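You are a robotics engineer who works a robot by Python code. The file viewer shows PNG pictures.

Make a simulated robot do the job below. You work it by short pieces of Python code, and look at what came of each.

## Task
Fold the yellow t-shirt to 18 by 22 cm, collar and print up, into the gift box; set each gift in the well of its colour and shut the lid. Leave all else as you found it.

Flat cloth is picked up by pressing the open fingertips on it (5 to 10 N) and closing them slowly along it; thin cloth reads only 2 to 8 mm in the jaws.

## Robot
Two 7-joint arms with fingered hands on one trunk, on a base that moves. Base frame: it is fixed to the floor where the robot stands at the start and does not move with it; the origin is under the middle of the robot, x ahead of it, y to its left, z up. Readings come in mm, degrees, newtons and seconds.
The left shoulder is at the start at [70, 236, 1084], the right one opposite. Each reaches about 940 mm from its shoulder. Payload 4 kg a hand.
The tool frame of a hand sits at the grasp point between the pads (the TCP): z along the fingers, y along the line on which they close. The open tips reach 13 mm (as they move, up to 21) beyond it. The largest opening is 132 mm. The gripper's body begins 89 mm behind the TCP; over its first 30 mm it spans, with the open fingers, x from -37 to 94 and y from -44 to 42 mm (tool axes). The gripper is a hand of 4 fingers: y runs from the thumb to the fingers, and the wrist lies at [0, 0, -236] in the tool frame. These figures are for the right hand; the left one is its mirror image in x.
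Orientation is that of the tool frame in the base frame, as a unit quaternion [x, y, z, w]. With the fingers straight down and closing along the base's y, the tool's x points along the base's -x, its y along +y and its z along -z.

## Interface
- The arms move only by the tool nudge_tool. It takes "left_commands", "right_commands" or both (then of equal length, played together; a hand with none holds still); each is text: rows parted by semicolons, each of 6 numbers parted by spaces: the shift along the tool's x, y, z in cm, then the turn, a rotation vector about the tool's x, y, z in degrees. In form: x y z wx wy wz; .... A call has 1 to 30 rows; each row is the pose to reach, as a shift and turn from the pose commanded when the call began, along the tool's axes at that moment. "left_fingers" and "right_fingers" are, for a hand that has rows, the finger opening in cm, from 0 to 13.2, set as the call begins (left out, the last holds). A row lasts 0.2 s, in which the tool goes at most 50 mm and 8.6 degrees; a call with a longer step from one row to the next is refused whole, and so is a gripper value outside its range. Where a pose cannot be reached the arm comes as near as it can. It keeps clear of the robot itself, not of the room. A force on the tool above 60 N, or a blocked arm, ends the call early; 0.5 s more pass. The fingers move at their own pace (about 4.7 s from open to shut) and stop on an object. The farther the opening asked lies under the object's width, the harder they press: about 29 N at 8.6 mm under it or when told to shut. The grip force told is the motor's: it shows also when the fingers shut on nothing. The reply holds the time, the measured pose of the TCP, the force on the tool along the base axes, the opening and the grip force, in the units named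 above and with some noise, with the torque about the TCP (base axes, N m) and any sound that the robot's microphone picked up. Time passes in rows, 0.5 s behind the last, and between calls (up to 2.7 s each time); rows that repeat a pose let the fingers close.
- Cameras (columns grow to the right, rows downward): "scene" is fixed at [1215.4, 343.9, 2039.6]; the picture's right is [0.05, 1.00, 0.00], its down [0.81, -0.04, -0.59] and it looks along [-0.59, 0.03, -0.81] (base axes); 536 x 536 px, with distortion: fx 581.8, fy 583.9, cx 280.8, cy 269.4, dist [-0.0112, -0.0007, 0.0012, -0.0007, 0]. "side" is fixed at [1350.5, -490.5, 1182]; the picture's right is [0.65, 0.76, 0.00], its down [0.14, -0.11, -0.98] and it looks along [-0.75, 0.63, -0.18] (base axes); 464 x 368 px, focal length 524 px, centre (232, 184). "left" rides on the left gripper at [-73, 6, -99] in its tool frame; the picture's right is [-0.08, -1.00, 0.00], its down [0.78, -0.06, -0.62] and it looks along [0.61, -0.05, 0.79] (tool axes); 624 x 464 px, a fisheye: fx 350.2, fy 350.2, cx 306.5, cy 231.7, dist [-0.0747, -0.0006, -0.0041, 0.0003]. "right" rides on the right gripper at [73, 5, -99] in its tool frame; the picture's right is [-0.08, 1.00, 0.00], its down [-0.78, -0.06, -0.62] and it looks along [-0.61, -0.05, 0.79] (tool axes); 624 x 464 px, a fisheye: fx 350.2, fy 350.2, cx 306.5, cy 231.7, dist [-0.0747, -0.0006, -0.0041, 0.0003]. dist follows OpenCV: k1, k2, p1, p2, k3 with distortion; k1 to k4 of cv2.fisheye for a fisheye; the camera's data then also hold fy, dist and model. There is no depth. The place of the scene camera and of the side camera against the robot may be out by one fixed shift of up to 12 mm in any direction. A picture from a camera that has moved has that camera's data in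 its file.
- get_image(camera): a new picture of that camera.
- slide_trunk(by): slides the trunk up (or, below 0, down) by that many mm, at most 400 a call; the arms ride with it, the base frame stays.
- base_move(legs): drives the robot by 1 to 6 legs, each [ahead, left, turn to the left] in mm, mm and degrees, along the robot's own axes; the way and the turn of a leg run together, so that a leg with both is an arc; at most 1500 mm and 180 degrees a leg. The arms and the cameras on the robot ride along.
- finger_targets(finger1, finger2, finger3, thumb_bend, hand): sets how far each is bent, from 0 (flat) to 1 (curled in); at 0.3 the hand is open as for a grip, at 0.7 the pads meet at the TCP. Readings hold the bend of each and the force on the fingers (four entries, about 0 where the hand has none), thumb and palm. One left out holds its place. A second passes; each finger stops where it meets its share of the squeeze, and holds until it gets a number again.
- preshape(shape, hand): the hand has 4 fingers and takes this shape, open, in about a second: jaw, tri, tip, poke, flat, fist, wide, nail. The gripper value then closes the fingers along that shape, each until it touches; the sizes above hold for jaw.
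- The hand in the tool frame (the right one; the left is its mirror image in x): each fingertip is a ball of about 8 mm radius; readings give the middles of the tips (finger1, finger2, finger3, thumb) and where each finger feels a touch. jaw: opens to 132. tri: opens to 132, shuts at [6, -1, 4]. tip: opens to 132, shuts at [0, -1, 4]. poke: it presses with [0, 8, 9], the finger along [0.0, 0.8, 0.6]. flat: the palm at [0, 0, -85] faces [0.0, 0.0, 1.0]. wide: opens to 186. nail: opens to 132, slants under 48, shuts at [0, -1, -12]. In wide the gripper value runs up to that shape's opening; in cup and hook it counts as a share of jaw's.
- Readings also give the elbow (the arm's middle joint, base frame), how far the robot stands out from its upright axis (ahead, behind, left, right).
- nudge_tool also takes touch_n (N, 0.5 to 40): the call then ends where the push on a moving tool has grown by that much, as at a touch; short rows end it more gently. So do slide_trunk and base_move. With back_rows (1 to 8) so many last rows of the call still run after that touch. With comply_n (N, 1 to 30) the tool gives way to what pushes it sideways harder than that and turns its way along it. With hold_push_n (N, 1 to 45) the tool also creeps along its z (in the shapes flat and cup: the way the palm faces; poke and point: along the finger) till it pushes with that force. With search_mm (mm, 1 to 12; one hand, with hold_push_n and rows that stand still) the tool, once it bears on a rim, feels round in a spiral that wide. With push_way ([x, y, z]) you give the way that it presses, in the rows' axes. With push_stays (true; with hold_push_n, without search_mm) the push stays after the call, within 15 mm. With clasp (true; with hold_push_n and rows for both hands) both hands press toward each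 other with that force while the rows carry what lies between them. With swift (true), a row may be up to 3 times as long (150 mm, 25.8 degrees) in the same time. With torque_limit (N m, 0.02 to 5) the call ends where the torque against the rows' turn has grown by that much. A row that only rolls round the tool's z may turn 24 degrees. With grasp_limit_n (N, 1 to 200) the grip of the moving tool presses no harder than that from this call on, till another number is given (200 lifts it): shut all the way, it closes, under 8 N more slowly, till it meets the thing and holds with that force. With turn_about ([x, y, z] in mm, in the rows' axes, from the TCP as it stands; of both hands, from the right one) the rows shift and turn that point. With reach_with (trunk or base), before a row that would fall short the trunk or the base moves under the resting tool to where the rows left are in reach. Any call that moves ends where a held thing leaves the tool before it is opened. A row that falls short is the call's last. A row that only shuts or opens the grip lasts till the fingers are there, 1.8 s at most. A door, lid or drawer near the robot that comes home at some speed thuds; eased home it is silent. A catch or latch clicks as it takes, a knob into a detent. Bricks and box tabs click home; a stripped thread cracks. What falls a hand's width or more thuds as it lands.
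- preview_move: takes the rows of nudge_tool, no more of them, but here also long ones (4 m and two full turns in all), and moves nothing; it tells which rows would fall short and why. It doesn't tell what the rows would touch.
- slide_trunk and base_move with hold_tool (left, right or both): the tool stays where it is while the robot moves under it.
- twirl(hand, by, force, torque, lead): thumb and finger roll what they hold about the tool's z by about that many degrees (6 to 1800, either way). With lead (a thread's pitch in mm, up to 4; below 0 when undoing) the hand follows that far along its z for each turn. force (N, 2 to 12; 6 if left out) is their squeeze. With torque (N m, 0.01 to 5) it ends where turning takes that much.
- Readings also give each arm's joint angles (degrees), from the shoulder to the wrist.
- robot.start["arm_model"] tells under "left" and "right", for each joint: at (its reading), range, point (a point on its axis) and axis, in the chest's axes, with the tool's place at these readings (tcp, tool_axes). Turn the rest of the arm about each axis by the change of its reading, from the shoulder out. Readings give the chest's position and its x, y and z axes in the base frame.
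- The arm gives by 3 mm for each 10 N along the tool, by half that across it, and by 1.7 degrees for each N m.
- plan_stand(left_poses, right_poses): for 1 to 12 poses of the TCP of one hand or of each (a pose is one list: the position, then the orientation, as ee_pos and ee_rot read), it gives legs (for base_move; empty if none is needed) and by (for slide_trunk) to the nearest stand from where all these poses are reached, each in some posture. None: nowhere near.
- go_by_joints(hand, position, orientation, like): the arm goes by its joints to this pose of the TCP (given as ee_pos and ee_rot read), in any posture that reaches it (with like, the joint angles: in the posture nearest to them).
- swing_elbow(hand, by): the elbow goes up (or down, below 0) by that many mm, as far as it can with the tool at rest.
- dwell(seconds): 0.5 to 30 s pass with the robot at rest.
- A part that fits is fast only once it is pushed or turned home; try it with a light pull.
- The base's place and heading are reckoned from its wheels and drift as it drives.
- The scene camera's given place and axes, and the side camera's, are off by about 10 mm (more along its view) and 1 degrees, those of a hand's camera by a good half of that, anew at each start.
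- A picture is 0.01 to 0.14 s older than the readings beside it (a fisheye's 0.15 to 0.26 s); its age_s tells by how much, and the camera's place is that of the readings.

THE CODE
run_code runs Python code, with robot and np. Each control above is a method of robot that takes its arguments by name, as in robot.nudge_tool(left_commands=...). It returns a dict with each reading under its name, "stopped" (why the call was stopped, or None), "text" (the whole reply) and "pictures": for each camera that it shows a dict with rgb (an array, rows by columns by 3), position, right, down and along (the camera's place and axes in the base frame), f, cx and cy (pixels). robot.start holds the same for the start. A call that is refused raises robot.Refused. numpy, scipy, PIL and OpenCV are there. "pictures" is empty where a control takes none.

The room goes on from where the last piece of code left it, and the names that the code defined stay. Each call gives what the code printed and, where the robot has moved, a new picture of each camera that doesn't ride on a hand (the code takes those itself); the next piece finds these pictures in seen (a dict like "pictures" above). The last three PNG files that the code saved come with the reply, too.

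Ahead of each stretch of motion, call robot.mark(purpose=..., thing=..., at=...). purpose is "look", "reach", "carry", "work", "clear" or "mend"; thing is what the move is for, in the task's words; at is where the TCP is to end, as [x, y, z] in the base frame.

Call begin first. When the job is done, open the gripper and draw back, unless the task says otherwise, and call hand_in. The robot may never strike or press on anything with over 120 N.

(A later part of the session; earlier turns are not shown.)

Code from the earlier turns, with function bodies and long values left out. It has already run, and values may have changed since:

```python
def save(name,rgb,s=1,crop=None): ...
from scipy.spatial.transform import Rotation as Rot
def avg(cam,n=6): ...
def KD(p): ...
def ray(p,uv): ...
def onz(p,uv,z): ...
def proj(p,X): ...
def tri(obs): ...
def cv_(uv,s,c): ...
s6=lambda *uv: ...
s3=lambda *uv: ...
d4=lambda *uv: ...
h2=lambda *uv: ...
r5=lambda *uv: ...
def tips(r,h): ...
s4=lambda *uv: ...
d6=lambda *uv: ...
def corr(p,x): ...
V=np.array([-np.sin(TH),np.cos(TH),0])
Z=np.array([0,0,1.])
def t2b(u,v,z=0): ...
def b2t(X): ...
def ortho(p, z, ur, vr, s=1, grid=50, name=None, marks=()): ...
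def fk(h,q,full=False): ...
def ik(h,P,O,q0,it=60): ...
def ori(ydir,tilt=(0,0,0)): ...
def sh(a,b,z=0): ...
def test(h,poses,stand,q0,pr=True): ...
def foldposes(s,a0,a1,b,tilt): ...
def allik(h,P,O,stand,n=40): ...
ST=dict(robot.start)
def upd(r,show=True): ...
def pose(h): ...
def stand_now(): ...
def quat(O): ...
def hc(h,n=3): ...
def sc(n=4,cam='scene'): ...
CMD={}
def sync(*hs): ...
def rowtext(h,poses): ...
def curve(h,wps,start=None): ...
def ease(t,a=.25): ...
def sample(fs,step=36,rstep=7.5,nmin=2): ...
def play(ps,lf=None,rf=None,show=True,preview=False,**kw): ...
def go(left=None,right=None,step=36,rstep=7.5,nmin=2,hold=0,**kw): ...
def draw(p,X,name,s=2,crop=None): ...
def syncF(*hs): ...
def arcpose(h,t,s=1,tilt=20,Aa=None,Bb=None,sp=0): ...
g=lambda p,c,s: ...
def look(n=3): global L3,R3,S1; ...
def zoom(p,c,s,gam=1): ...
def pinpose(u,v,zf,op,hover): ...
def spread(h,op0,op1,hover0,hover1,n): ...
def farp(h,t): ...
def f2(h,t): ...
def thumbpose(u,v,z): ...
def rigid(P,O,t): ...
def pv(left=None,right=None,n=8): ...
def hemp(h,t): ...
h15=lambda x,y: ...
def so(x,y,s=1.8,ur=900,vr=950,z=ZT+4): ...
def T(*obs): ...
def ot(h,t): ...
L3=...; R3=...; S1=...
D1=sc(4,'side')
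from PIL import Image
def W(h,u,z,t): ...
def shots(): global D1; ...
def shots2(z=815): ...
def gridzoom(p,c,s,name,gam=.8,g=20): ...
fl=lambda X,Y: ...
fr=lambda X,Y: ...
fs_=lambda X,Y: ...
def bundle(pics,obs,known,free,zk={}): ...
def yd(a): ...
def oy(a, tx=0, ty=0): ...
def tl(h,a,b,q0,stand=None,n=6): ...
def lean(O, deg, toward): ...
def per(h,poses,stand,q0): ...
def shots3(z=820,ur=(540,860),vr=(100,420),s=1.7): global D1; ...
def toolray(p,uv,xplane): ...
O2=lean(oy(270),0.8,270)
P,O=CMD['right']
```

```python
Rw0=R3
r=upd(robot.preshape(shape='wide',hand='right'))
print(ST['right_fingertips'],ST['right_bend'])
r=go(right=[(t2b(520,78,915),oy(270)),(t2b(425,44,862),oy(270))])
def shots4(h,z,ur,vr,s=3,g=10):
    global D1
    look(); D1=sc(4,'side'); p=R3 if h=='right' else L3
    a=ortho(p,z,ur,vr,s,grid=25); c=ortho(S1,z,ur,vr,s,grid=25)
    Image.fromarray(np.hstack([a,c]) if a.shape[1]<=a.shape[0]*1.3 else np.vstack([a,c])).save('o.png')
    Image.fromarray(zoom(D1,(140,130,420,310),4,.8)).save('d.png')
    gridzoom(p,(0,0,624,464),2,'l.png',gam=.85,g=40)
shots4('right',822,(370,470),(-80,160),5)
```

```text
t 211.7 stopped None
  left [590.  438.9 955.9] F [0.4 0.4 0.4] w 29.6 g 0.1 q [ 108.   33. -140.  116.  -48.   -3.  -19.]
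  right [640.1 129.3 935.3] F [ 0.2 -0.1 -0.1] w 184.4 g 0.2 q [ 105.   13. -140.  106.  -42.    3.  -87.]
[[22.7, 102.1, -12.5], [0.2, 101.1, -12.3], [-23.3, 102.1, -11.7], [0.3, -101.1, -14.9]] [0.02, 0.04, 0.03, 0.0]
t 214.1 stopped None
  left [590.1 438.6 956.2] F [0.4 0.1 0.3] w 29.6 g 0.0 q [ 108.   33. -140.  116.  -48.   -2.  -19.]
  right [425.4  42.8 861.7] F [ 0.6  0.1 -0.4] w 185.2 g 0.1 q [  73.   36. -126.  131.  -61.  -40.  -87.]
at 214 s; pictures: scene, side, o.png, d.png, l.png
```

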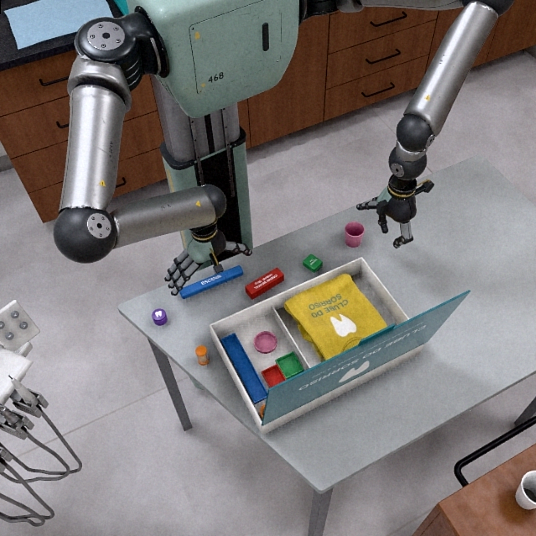

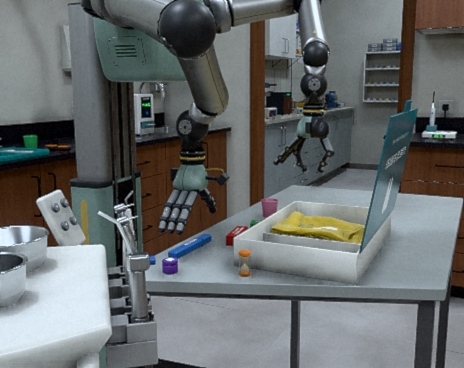

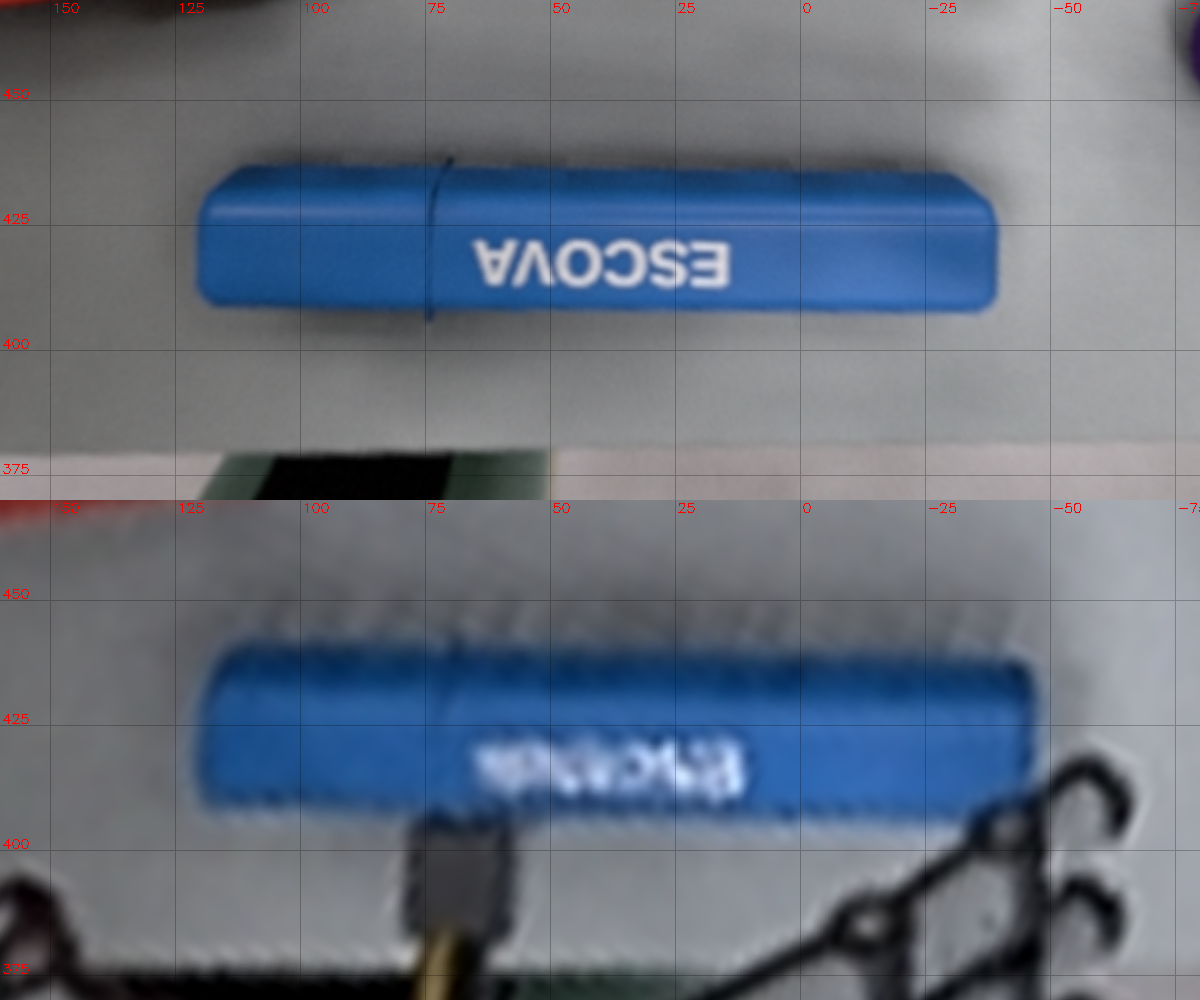

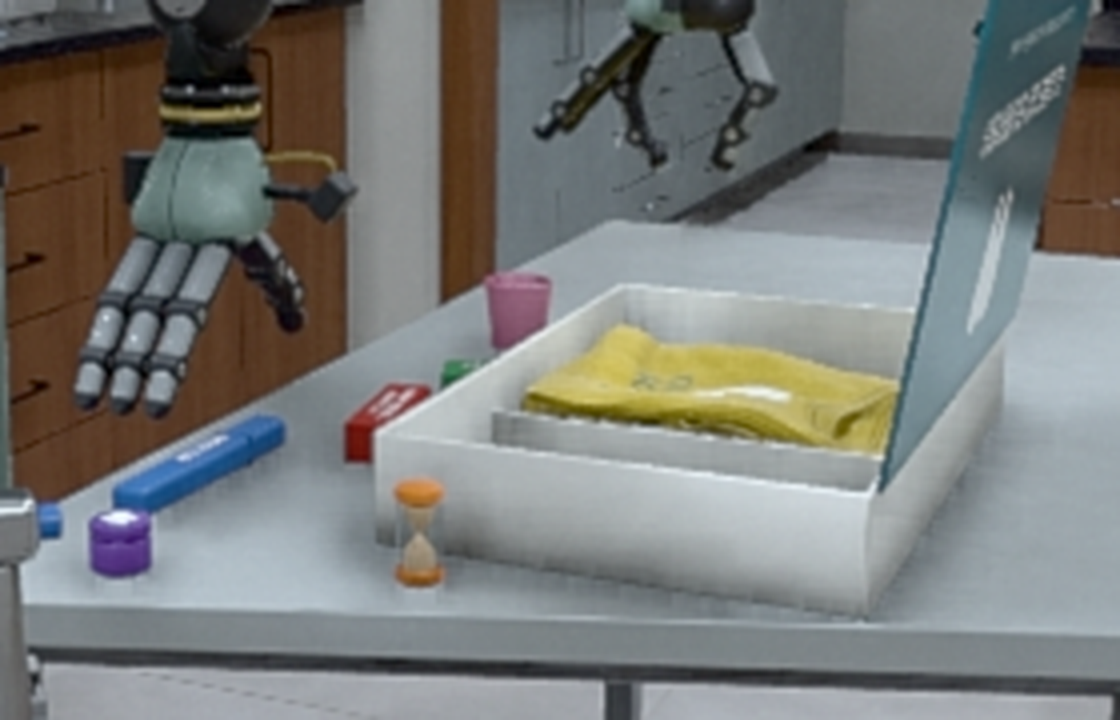

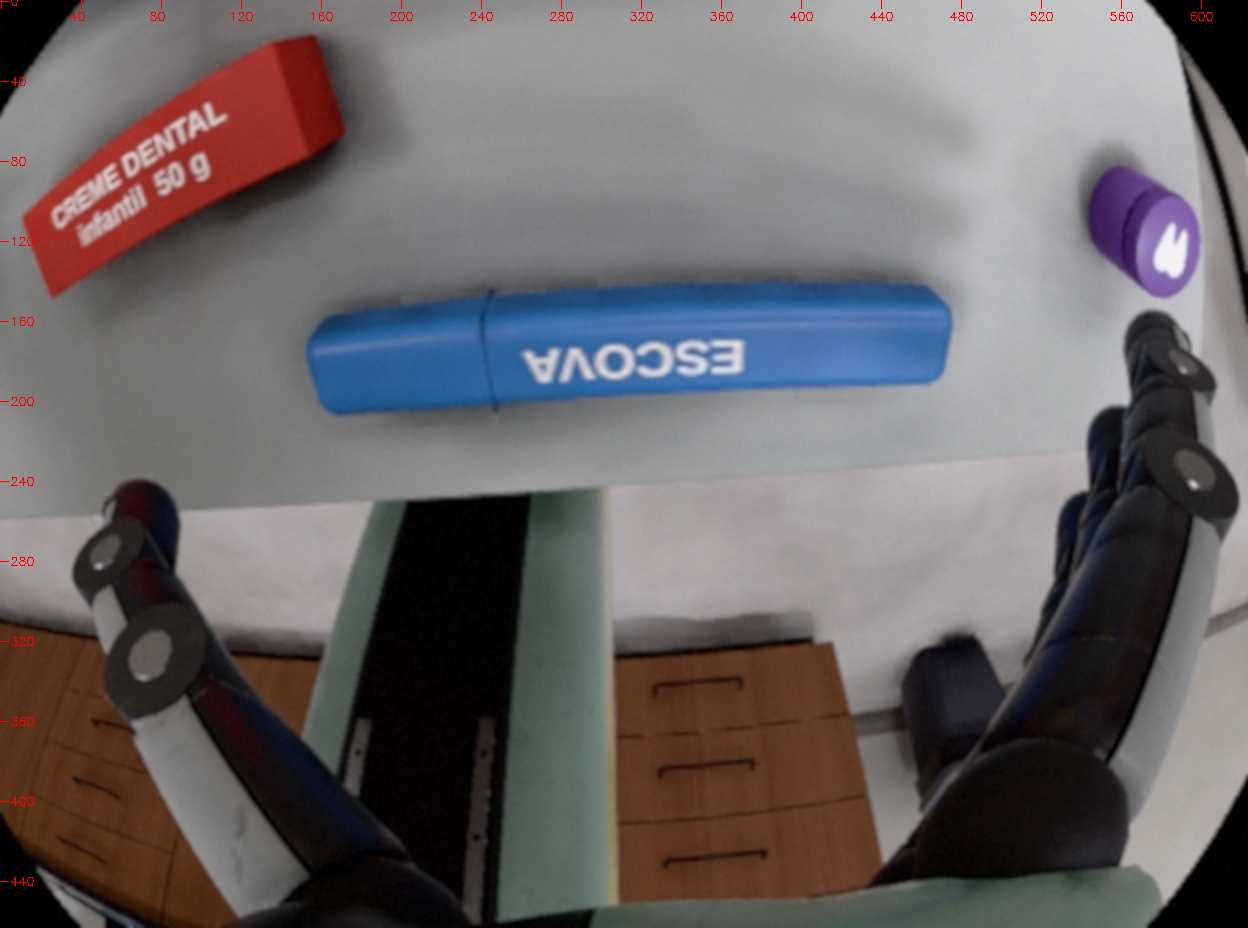

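```python
Rp1=R3
OB=lean(oy(266),4,176)
robot.mark(purpose='reach',thing='blue toothbrush case',at=list(t2b(413,41.3,811)))
r=go(right=[(t2b(414,41.3,835),OB),(t2b(413,41.3,811),OB)],step=16)
print(np.round([b2t(t) for t in tips(ST,'right')],1))
P,O=CMD['right']
r=play({'right':[(P,O)]*6},rf=140,grasp_limit_n=10)
print(ST['right_finger forces'],ST['right_bend'],ST['right_fingertips'],ST.get('right_touch'))
shots4('right',821,(370,470),(-80,160),5)
```

```text
t 215.6 stopped None
  left [589.8 438.5 956.2] F [0.4 0.6 0. ] w 29.6 g 0.0 q [ 108.   33. -140.  116.  -48.   -2.  -19.]
  right [414.2  40.7 810.4] F [0.4 0.4 0.1] w 185.2 g 0.0 q [  62.   37. -126.  124.  -53.  -51.  -93.]
[[429.3 -62.1 825.2]
 [407.  -60.2 822.5]
 [383.6 -59.7 820.1]
 [419.2 142.5 826.4]]
t 218.1 stopped None
  left [589.8 438.5 956.2] F [ 0.4  0.6 -0.1] w 29.6 g 0.0 q [ 108.   33. -140.  116.  -48.   -2.  -19.]
  right [413.9  40.3 811.5] F [ 0.8 -0.2  2.5] w 162.8 g 9.9 q [  62.   38. -126.  125.  -53.  -51.  -93.]
[4.4, 2.5, 0.7, 0.1, 7.6, 0.0] [0.15, 0.14, 0.28, 0.0] [[23.1, 89.8, -5.4], [-0.3, 91.4, -6.1], [-23.1, 76.7, 2.7], [-0.7, -93.6, -8.2]] [[20.7, 83.2, -7.3], [0.5, 83.6, -8.1], [-23.9, 76.5, 10.1], [-0.4, -85.9, -9.3]]
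at 218 s; pictures: scene, side, o.png, d.png, l.png
```

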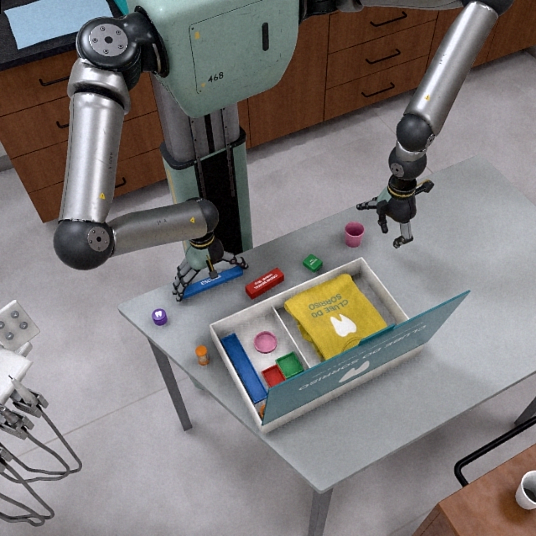

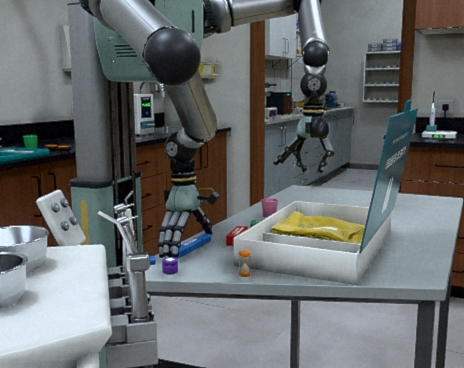

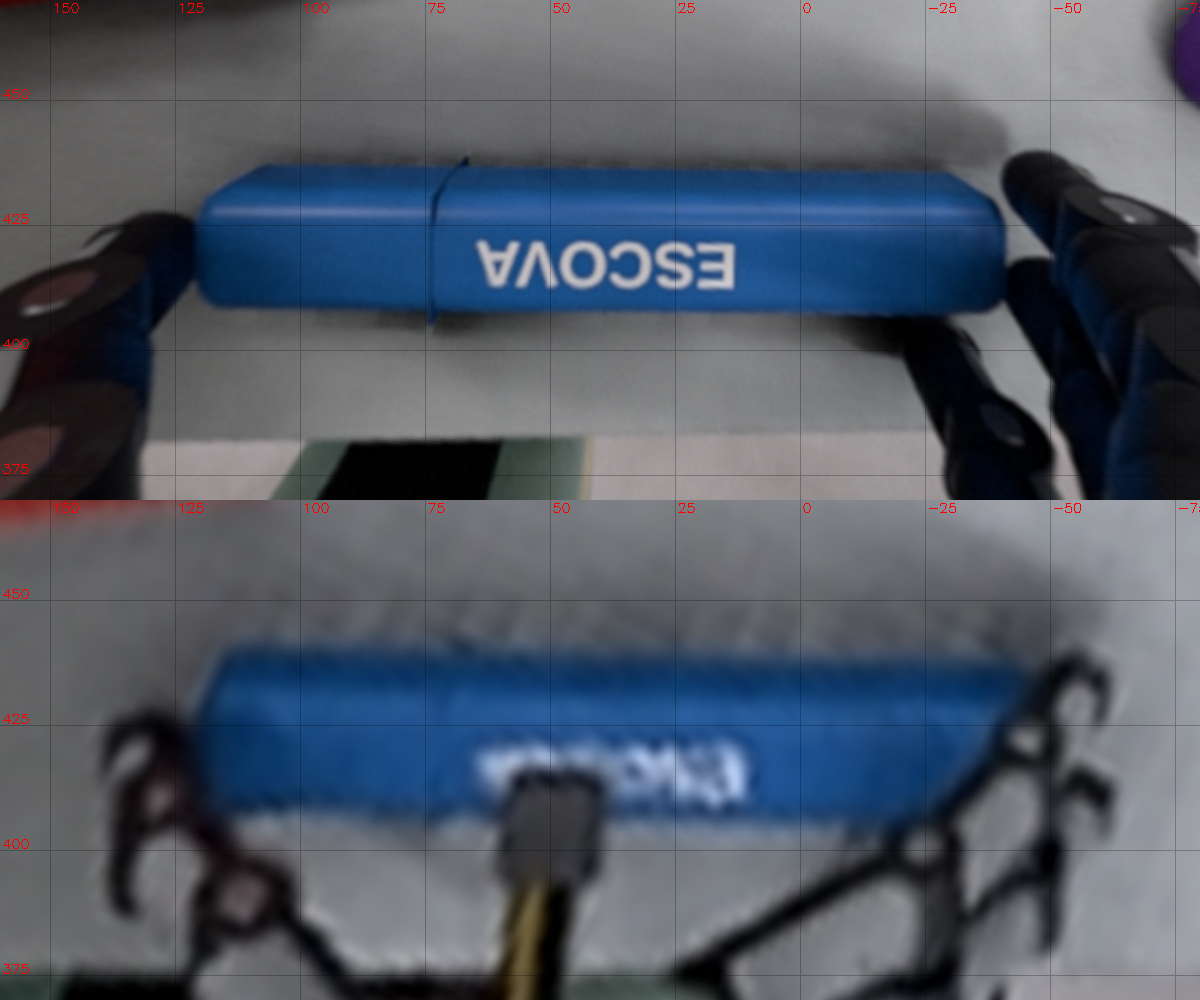

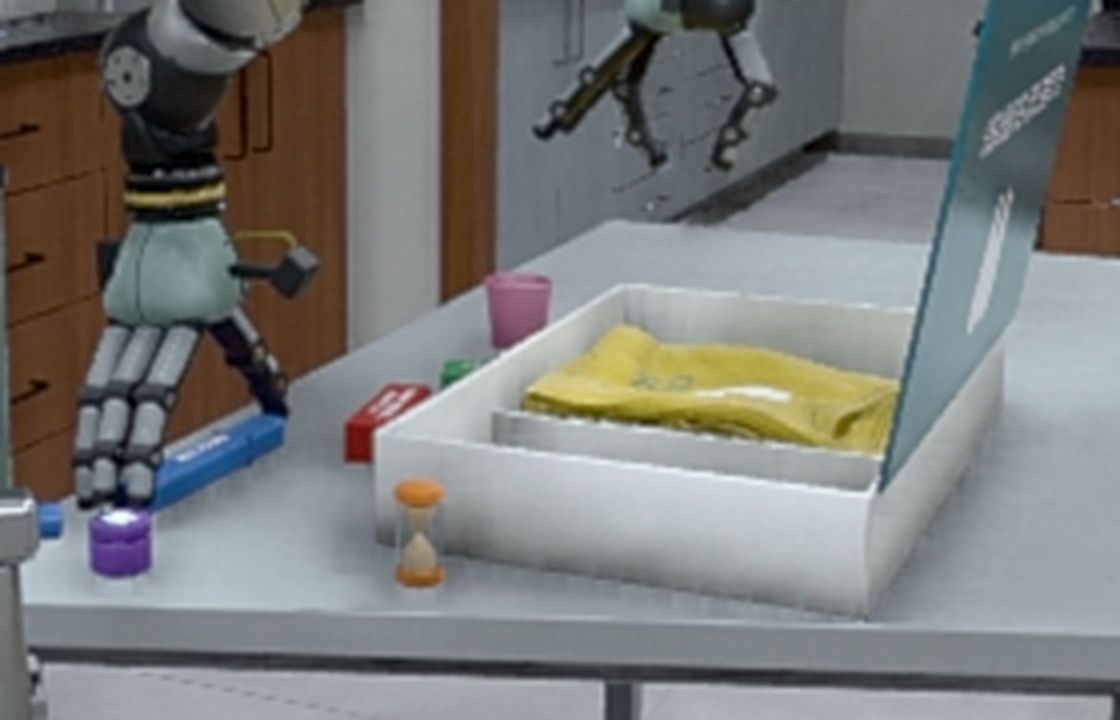

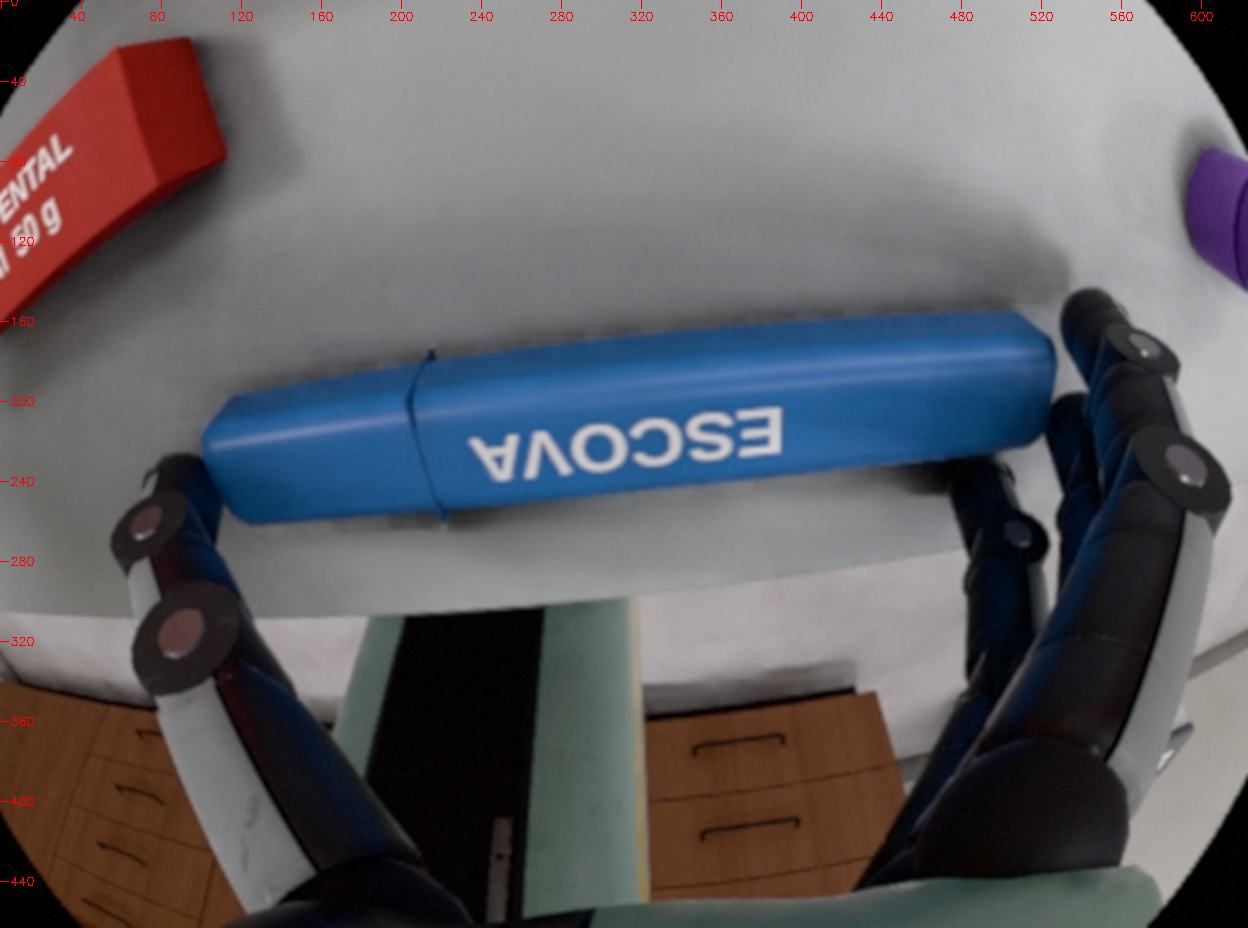

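```python
P,O=pose('right')
def obj_in_tool(h,c,yaw):
    P,O=pose(h); Ro=Rot.from_euler('z',25+yaw,degrees=True).as_matrix()
    return O.T@(c-P),O.T@Ro
def tool_for(G,c,yaw,tilt=(0,0)):
    Ro=lean(Rot.from_euler('z',25+yaw,degrees=True).as_matrix(),*tilt); O=Ro@G[1].T
    return c-O@G[0],O
GB=obj_in_tool('right',t2b(418,40.2,802.5),90-0.4)   # bottom centre of the case; its axis
print(GB[0])
ortho(Rw0,814,(545,730),(-40,150),4,grid=10,name='g.png')
w=[tool_for(GB,t2b(418,40.2,830),89.6),tool_for(GB,t2b(440,38,880),82),tool_for(GB,t2b(560,22,895),35),tool_for(GB,t2b(668,16,880),0)]
print(pv(right=w))
robot.mark(purpose='carry',thing='blue toothbrush case',at=list(w[-1][0]))
r=go(right=w,step=30,rstep=7)
print(ST['right_finger forces'],ST['right_bend'],ST['right_fingertips'],ST.get('right_touch'))
shots4('right',814,(545,835),(-50,150),3)
```

```text
[ 3.4 -0.1  9.3]
every row is in reach
t 222.4 stopped None
  left [590.  438.4 956.3] F [0.6 0.6 0. ] w 29.6 g 0.1 q [ 108.   33. -140.  116.  -48.   -2.  -19.]
  right [668.6  20.1 889.3] F [ 0.   0.3 -0.7] w 161.2 g 10.3 q [  77.   37. -106.   97.  -72.  -15.  -23.]
[5.2, 2.3, 0.0, 0.0, 7.5, 0.0] [0.16, 0.14, 0.28, 0.0] [[23.0, 89.6, -5.7], [0.0, 90.6, -6.5], [-22.4, 76.3, 4.0], [-0.1, -94.1, -8.8]] [[21.8, 82.6, -6.4], [-0.2, 83.7, -8.1], None, [0.7, -85.9, -8.4]]
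at 222 s; pictures: scene, side, o.png, d.png, l.png
```

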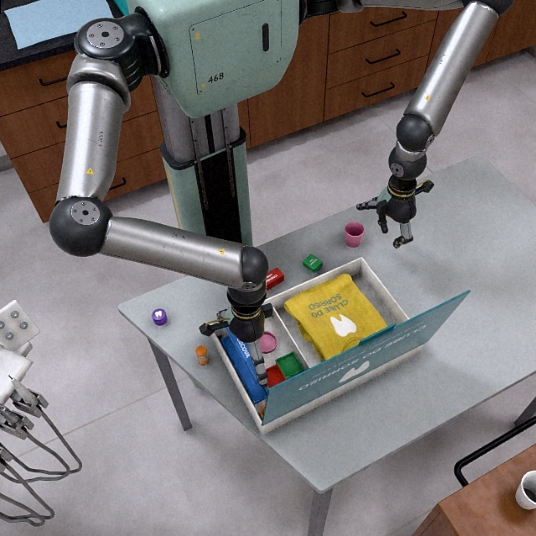

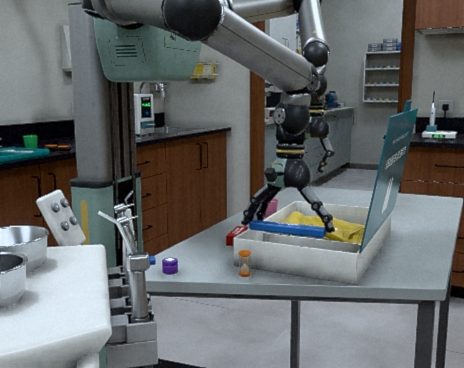

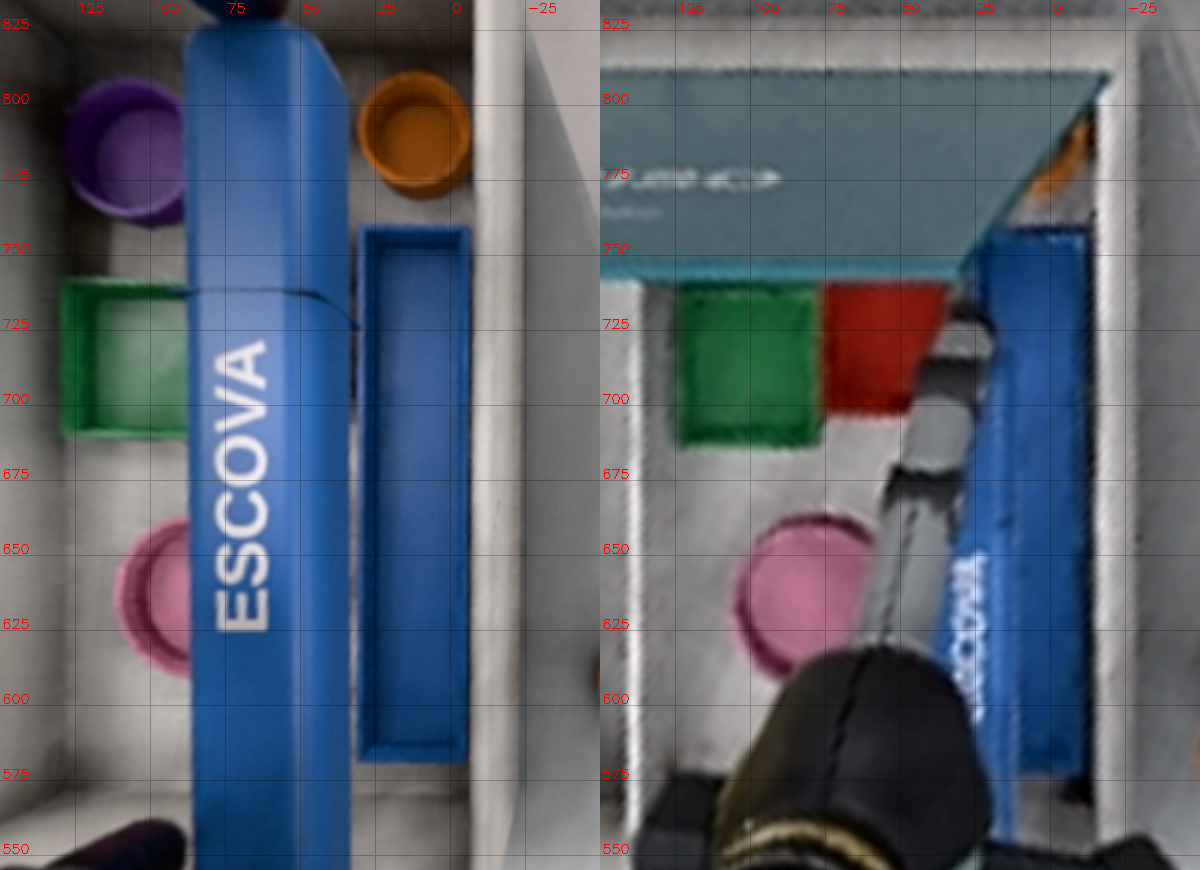

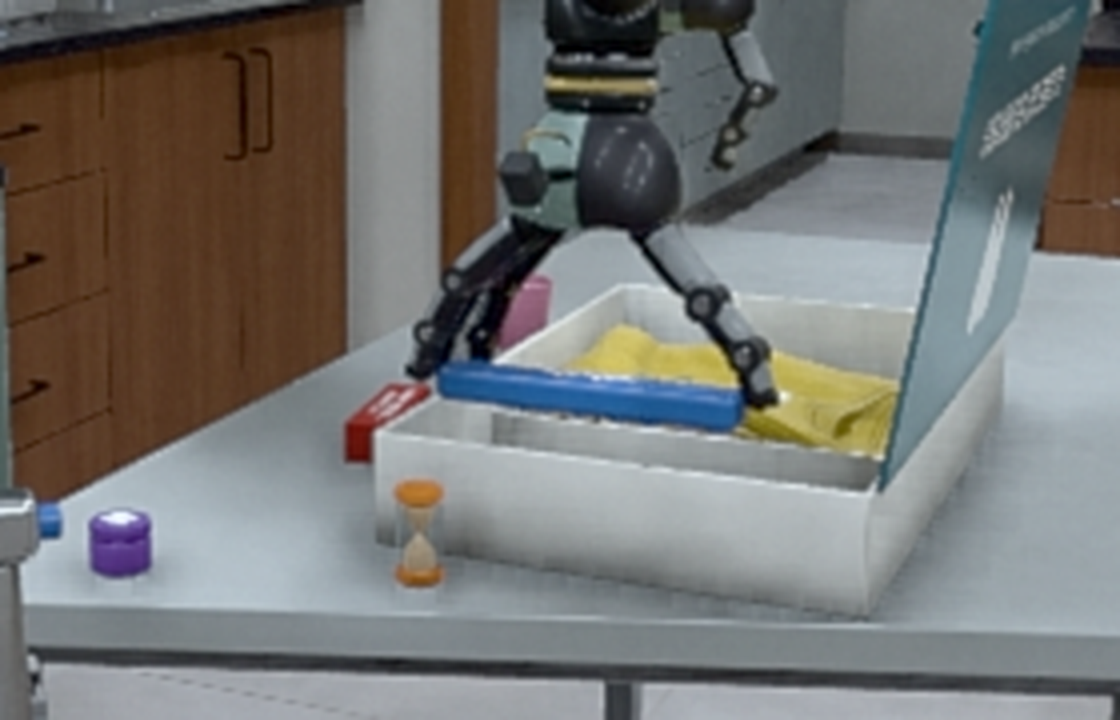

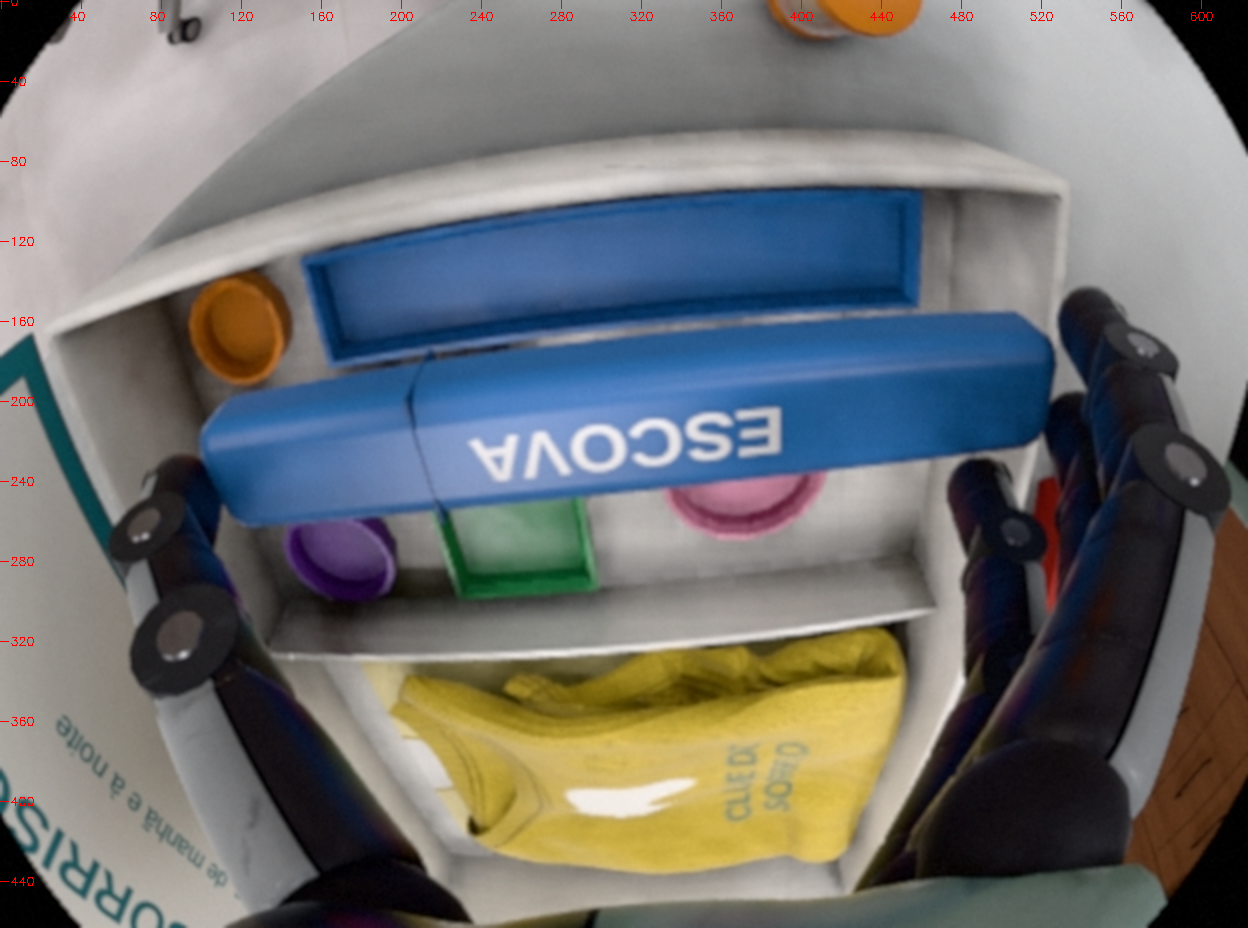

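```python
Rw1=R3
a=ortho(R3,816.5,(560,830),(-25,150),4,grid=10); b=ortho(R3,898.5,(560,830),(-25,60),4,grid=10)
Image.fromarray(np.hstack([a,b])).save('o.png')
print(b2t(R3['position']))
P,O=pose('right'); print(b2t(P+O@GB[0]))
ortho(R3,812,(540,835),(130,400),3,grid=10,name='g.png');
```

```text
[660.4 -44.5 995.7]
[668.6  16.  880.3]
at 222 s; pictures: o.png, g.png
```

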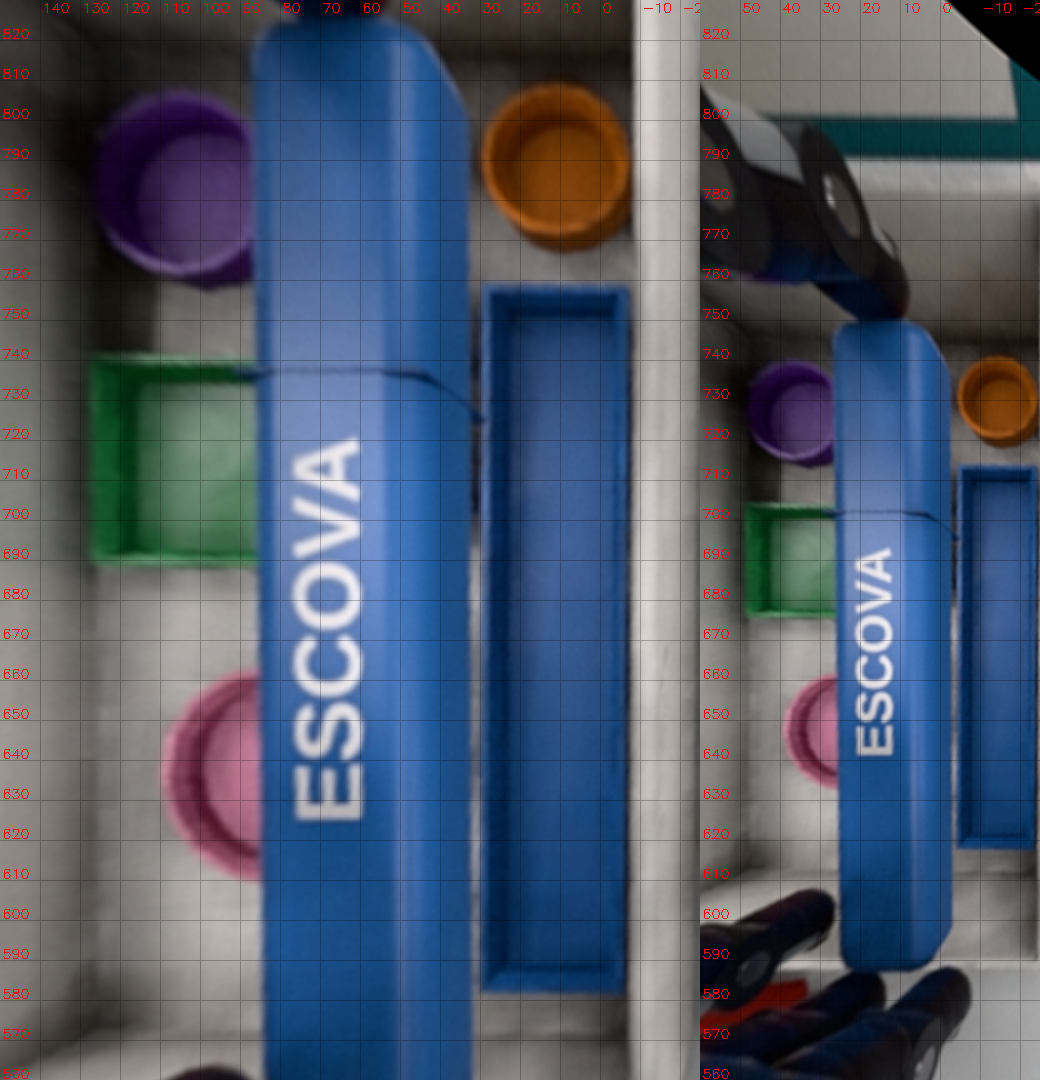

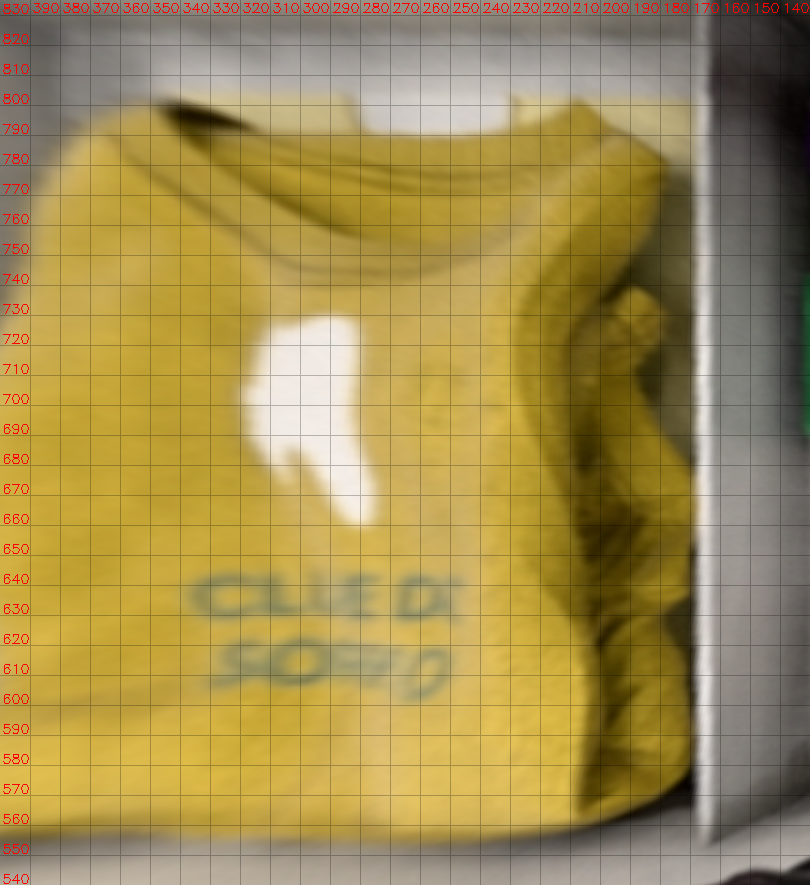

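```python
cB=(670.4,12.0)
robot.mark(purpose='carry',thing='blue toothbrush case',at=list(tool_for(GB,t2b(*cB,810),-0.6)[0]))
r=go(right=[tool_for(GB,t2b(*cB,860),-0.6),tool_for(GB,t2b(*cB,823),-0.6)],step=18)
Rc=hc('right'); P,O=pose('right'); c=b2t(P+O@GB[0]); print(c)
a=ortho(Rc,816.5,(560,780),(-25,60),5,grid=10); b=ortho(Rc,c[2]+18.5,(560,780),(-25,60),5,grid=10)
Image.fromarray(np.hstack([a,b])).save('o.png'); gridzoom(Rc,(0,0,624,464),2,'l.png',gam=.85,g=40);
```

```text
t 224.2 stopped None
  left [590.  438.4 956.3] F [0.5 0.6 0. ] w 29.6 g 0.0 q [ 108.   33. -140.  116.  -48.   -2.  -19.]
  right [671.6  16.6 832.8] F [ 0.  -0.1 -0.4] w 160.8 g 10.3 q [  71.   35. -107.   88.  -65.  -17.  -28.]
[671.4  12.6 823.8]
at 224 s; pictures: scene, side, o.png, l.png
```

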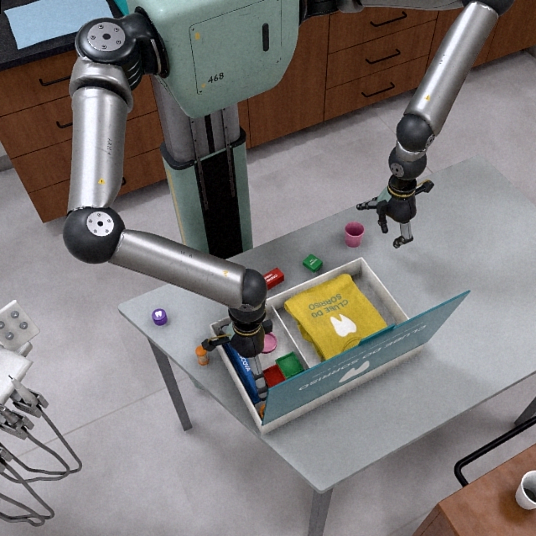

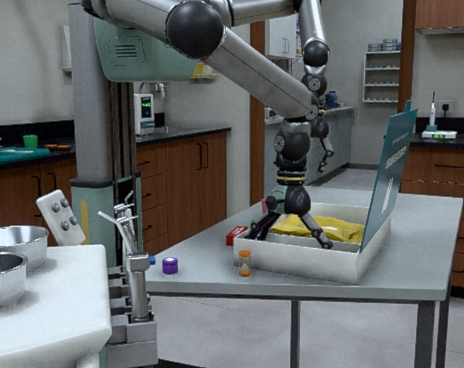

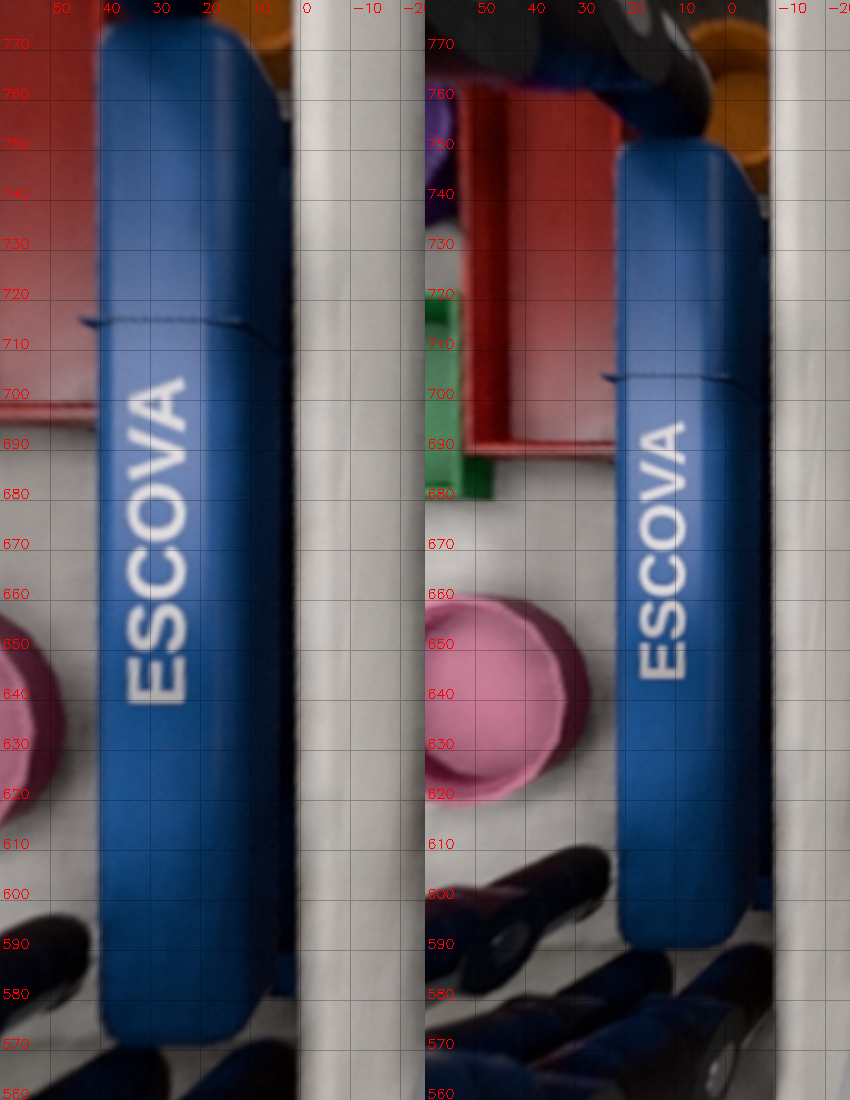

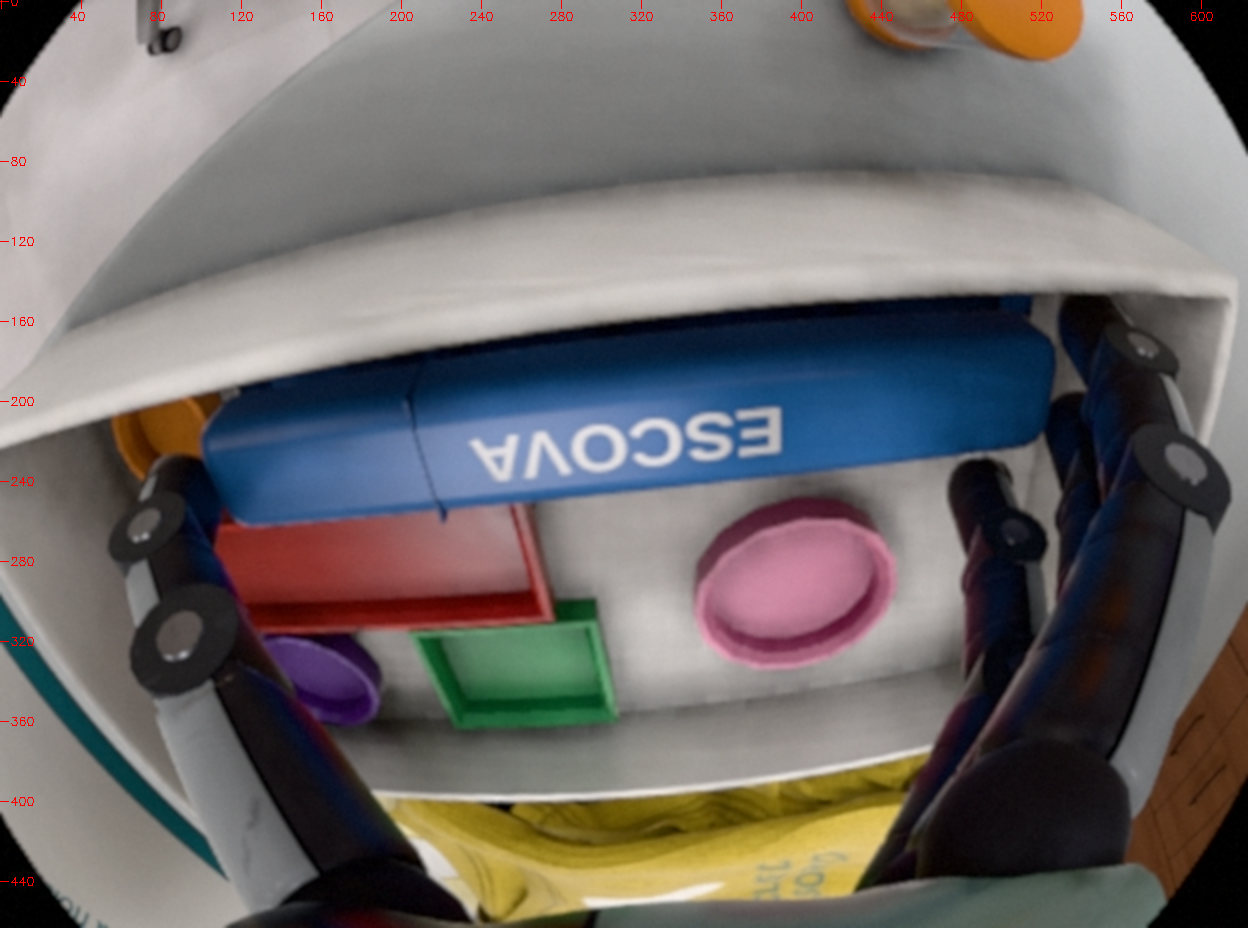

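```python
Rw2=Rc
cB=(669.6,10.8)
r=go(right=[tool_for(GB,t2b(*cB,818),-0.6),tool_for(GB,t2b(*cB,807),-0.6)],step=3.5,touch_n=2.5)
P,O=pose('right'); print(b2t(P+O@GB[0])); print(ST['right_finger forces'],ST['right_fingertips'],ST.get('right_touch'))
Rc=hc('right'); gridzoom(Rc,(0,0,624,464),2,'l.png',gam=.7,g=40);
```

```text
t 226.1 stopped stopped in row 7 (right hand): the force on the tool changed by as much as was asked; the commanded pose now lies on the row's line, as far along as the tool got
  left [590.  438.4 956.2] F [ 0.5  0.4 -0.1] w 29.6 g 0.0 q [ 108.   33. -140.  116.  -48.   -2.  -19.]
  right [670.3  15.9 821.1] F [-1.   0.  -0.1] w 161.2 g 10.2 q [  70.   34. -108.   87.  -64.  -17.  -29.]
[670.2  11.8 812.1]
[5.9, 2.1, 0.0, 0.0, 7.3, 0.1] [[22.9, 88.9, -4.6], [-0.5, 91.3, -6.6], [-22.4, 76.3, 4.0], [-0.1, -94.1, -8.8]] [[21.6, 83.4, -6.3], [-0.3, 83.7, -8.3], None, [-0.5, -86.0, -9.4]]
at 226 s; pictures: scene, side, l.png
```

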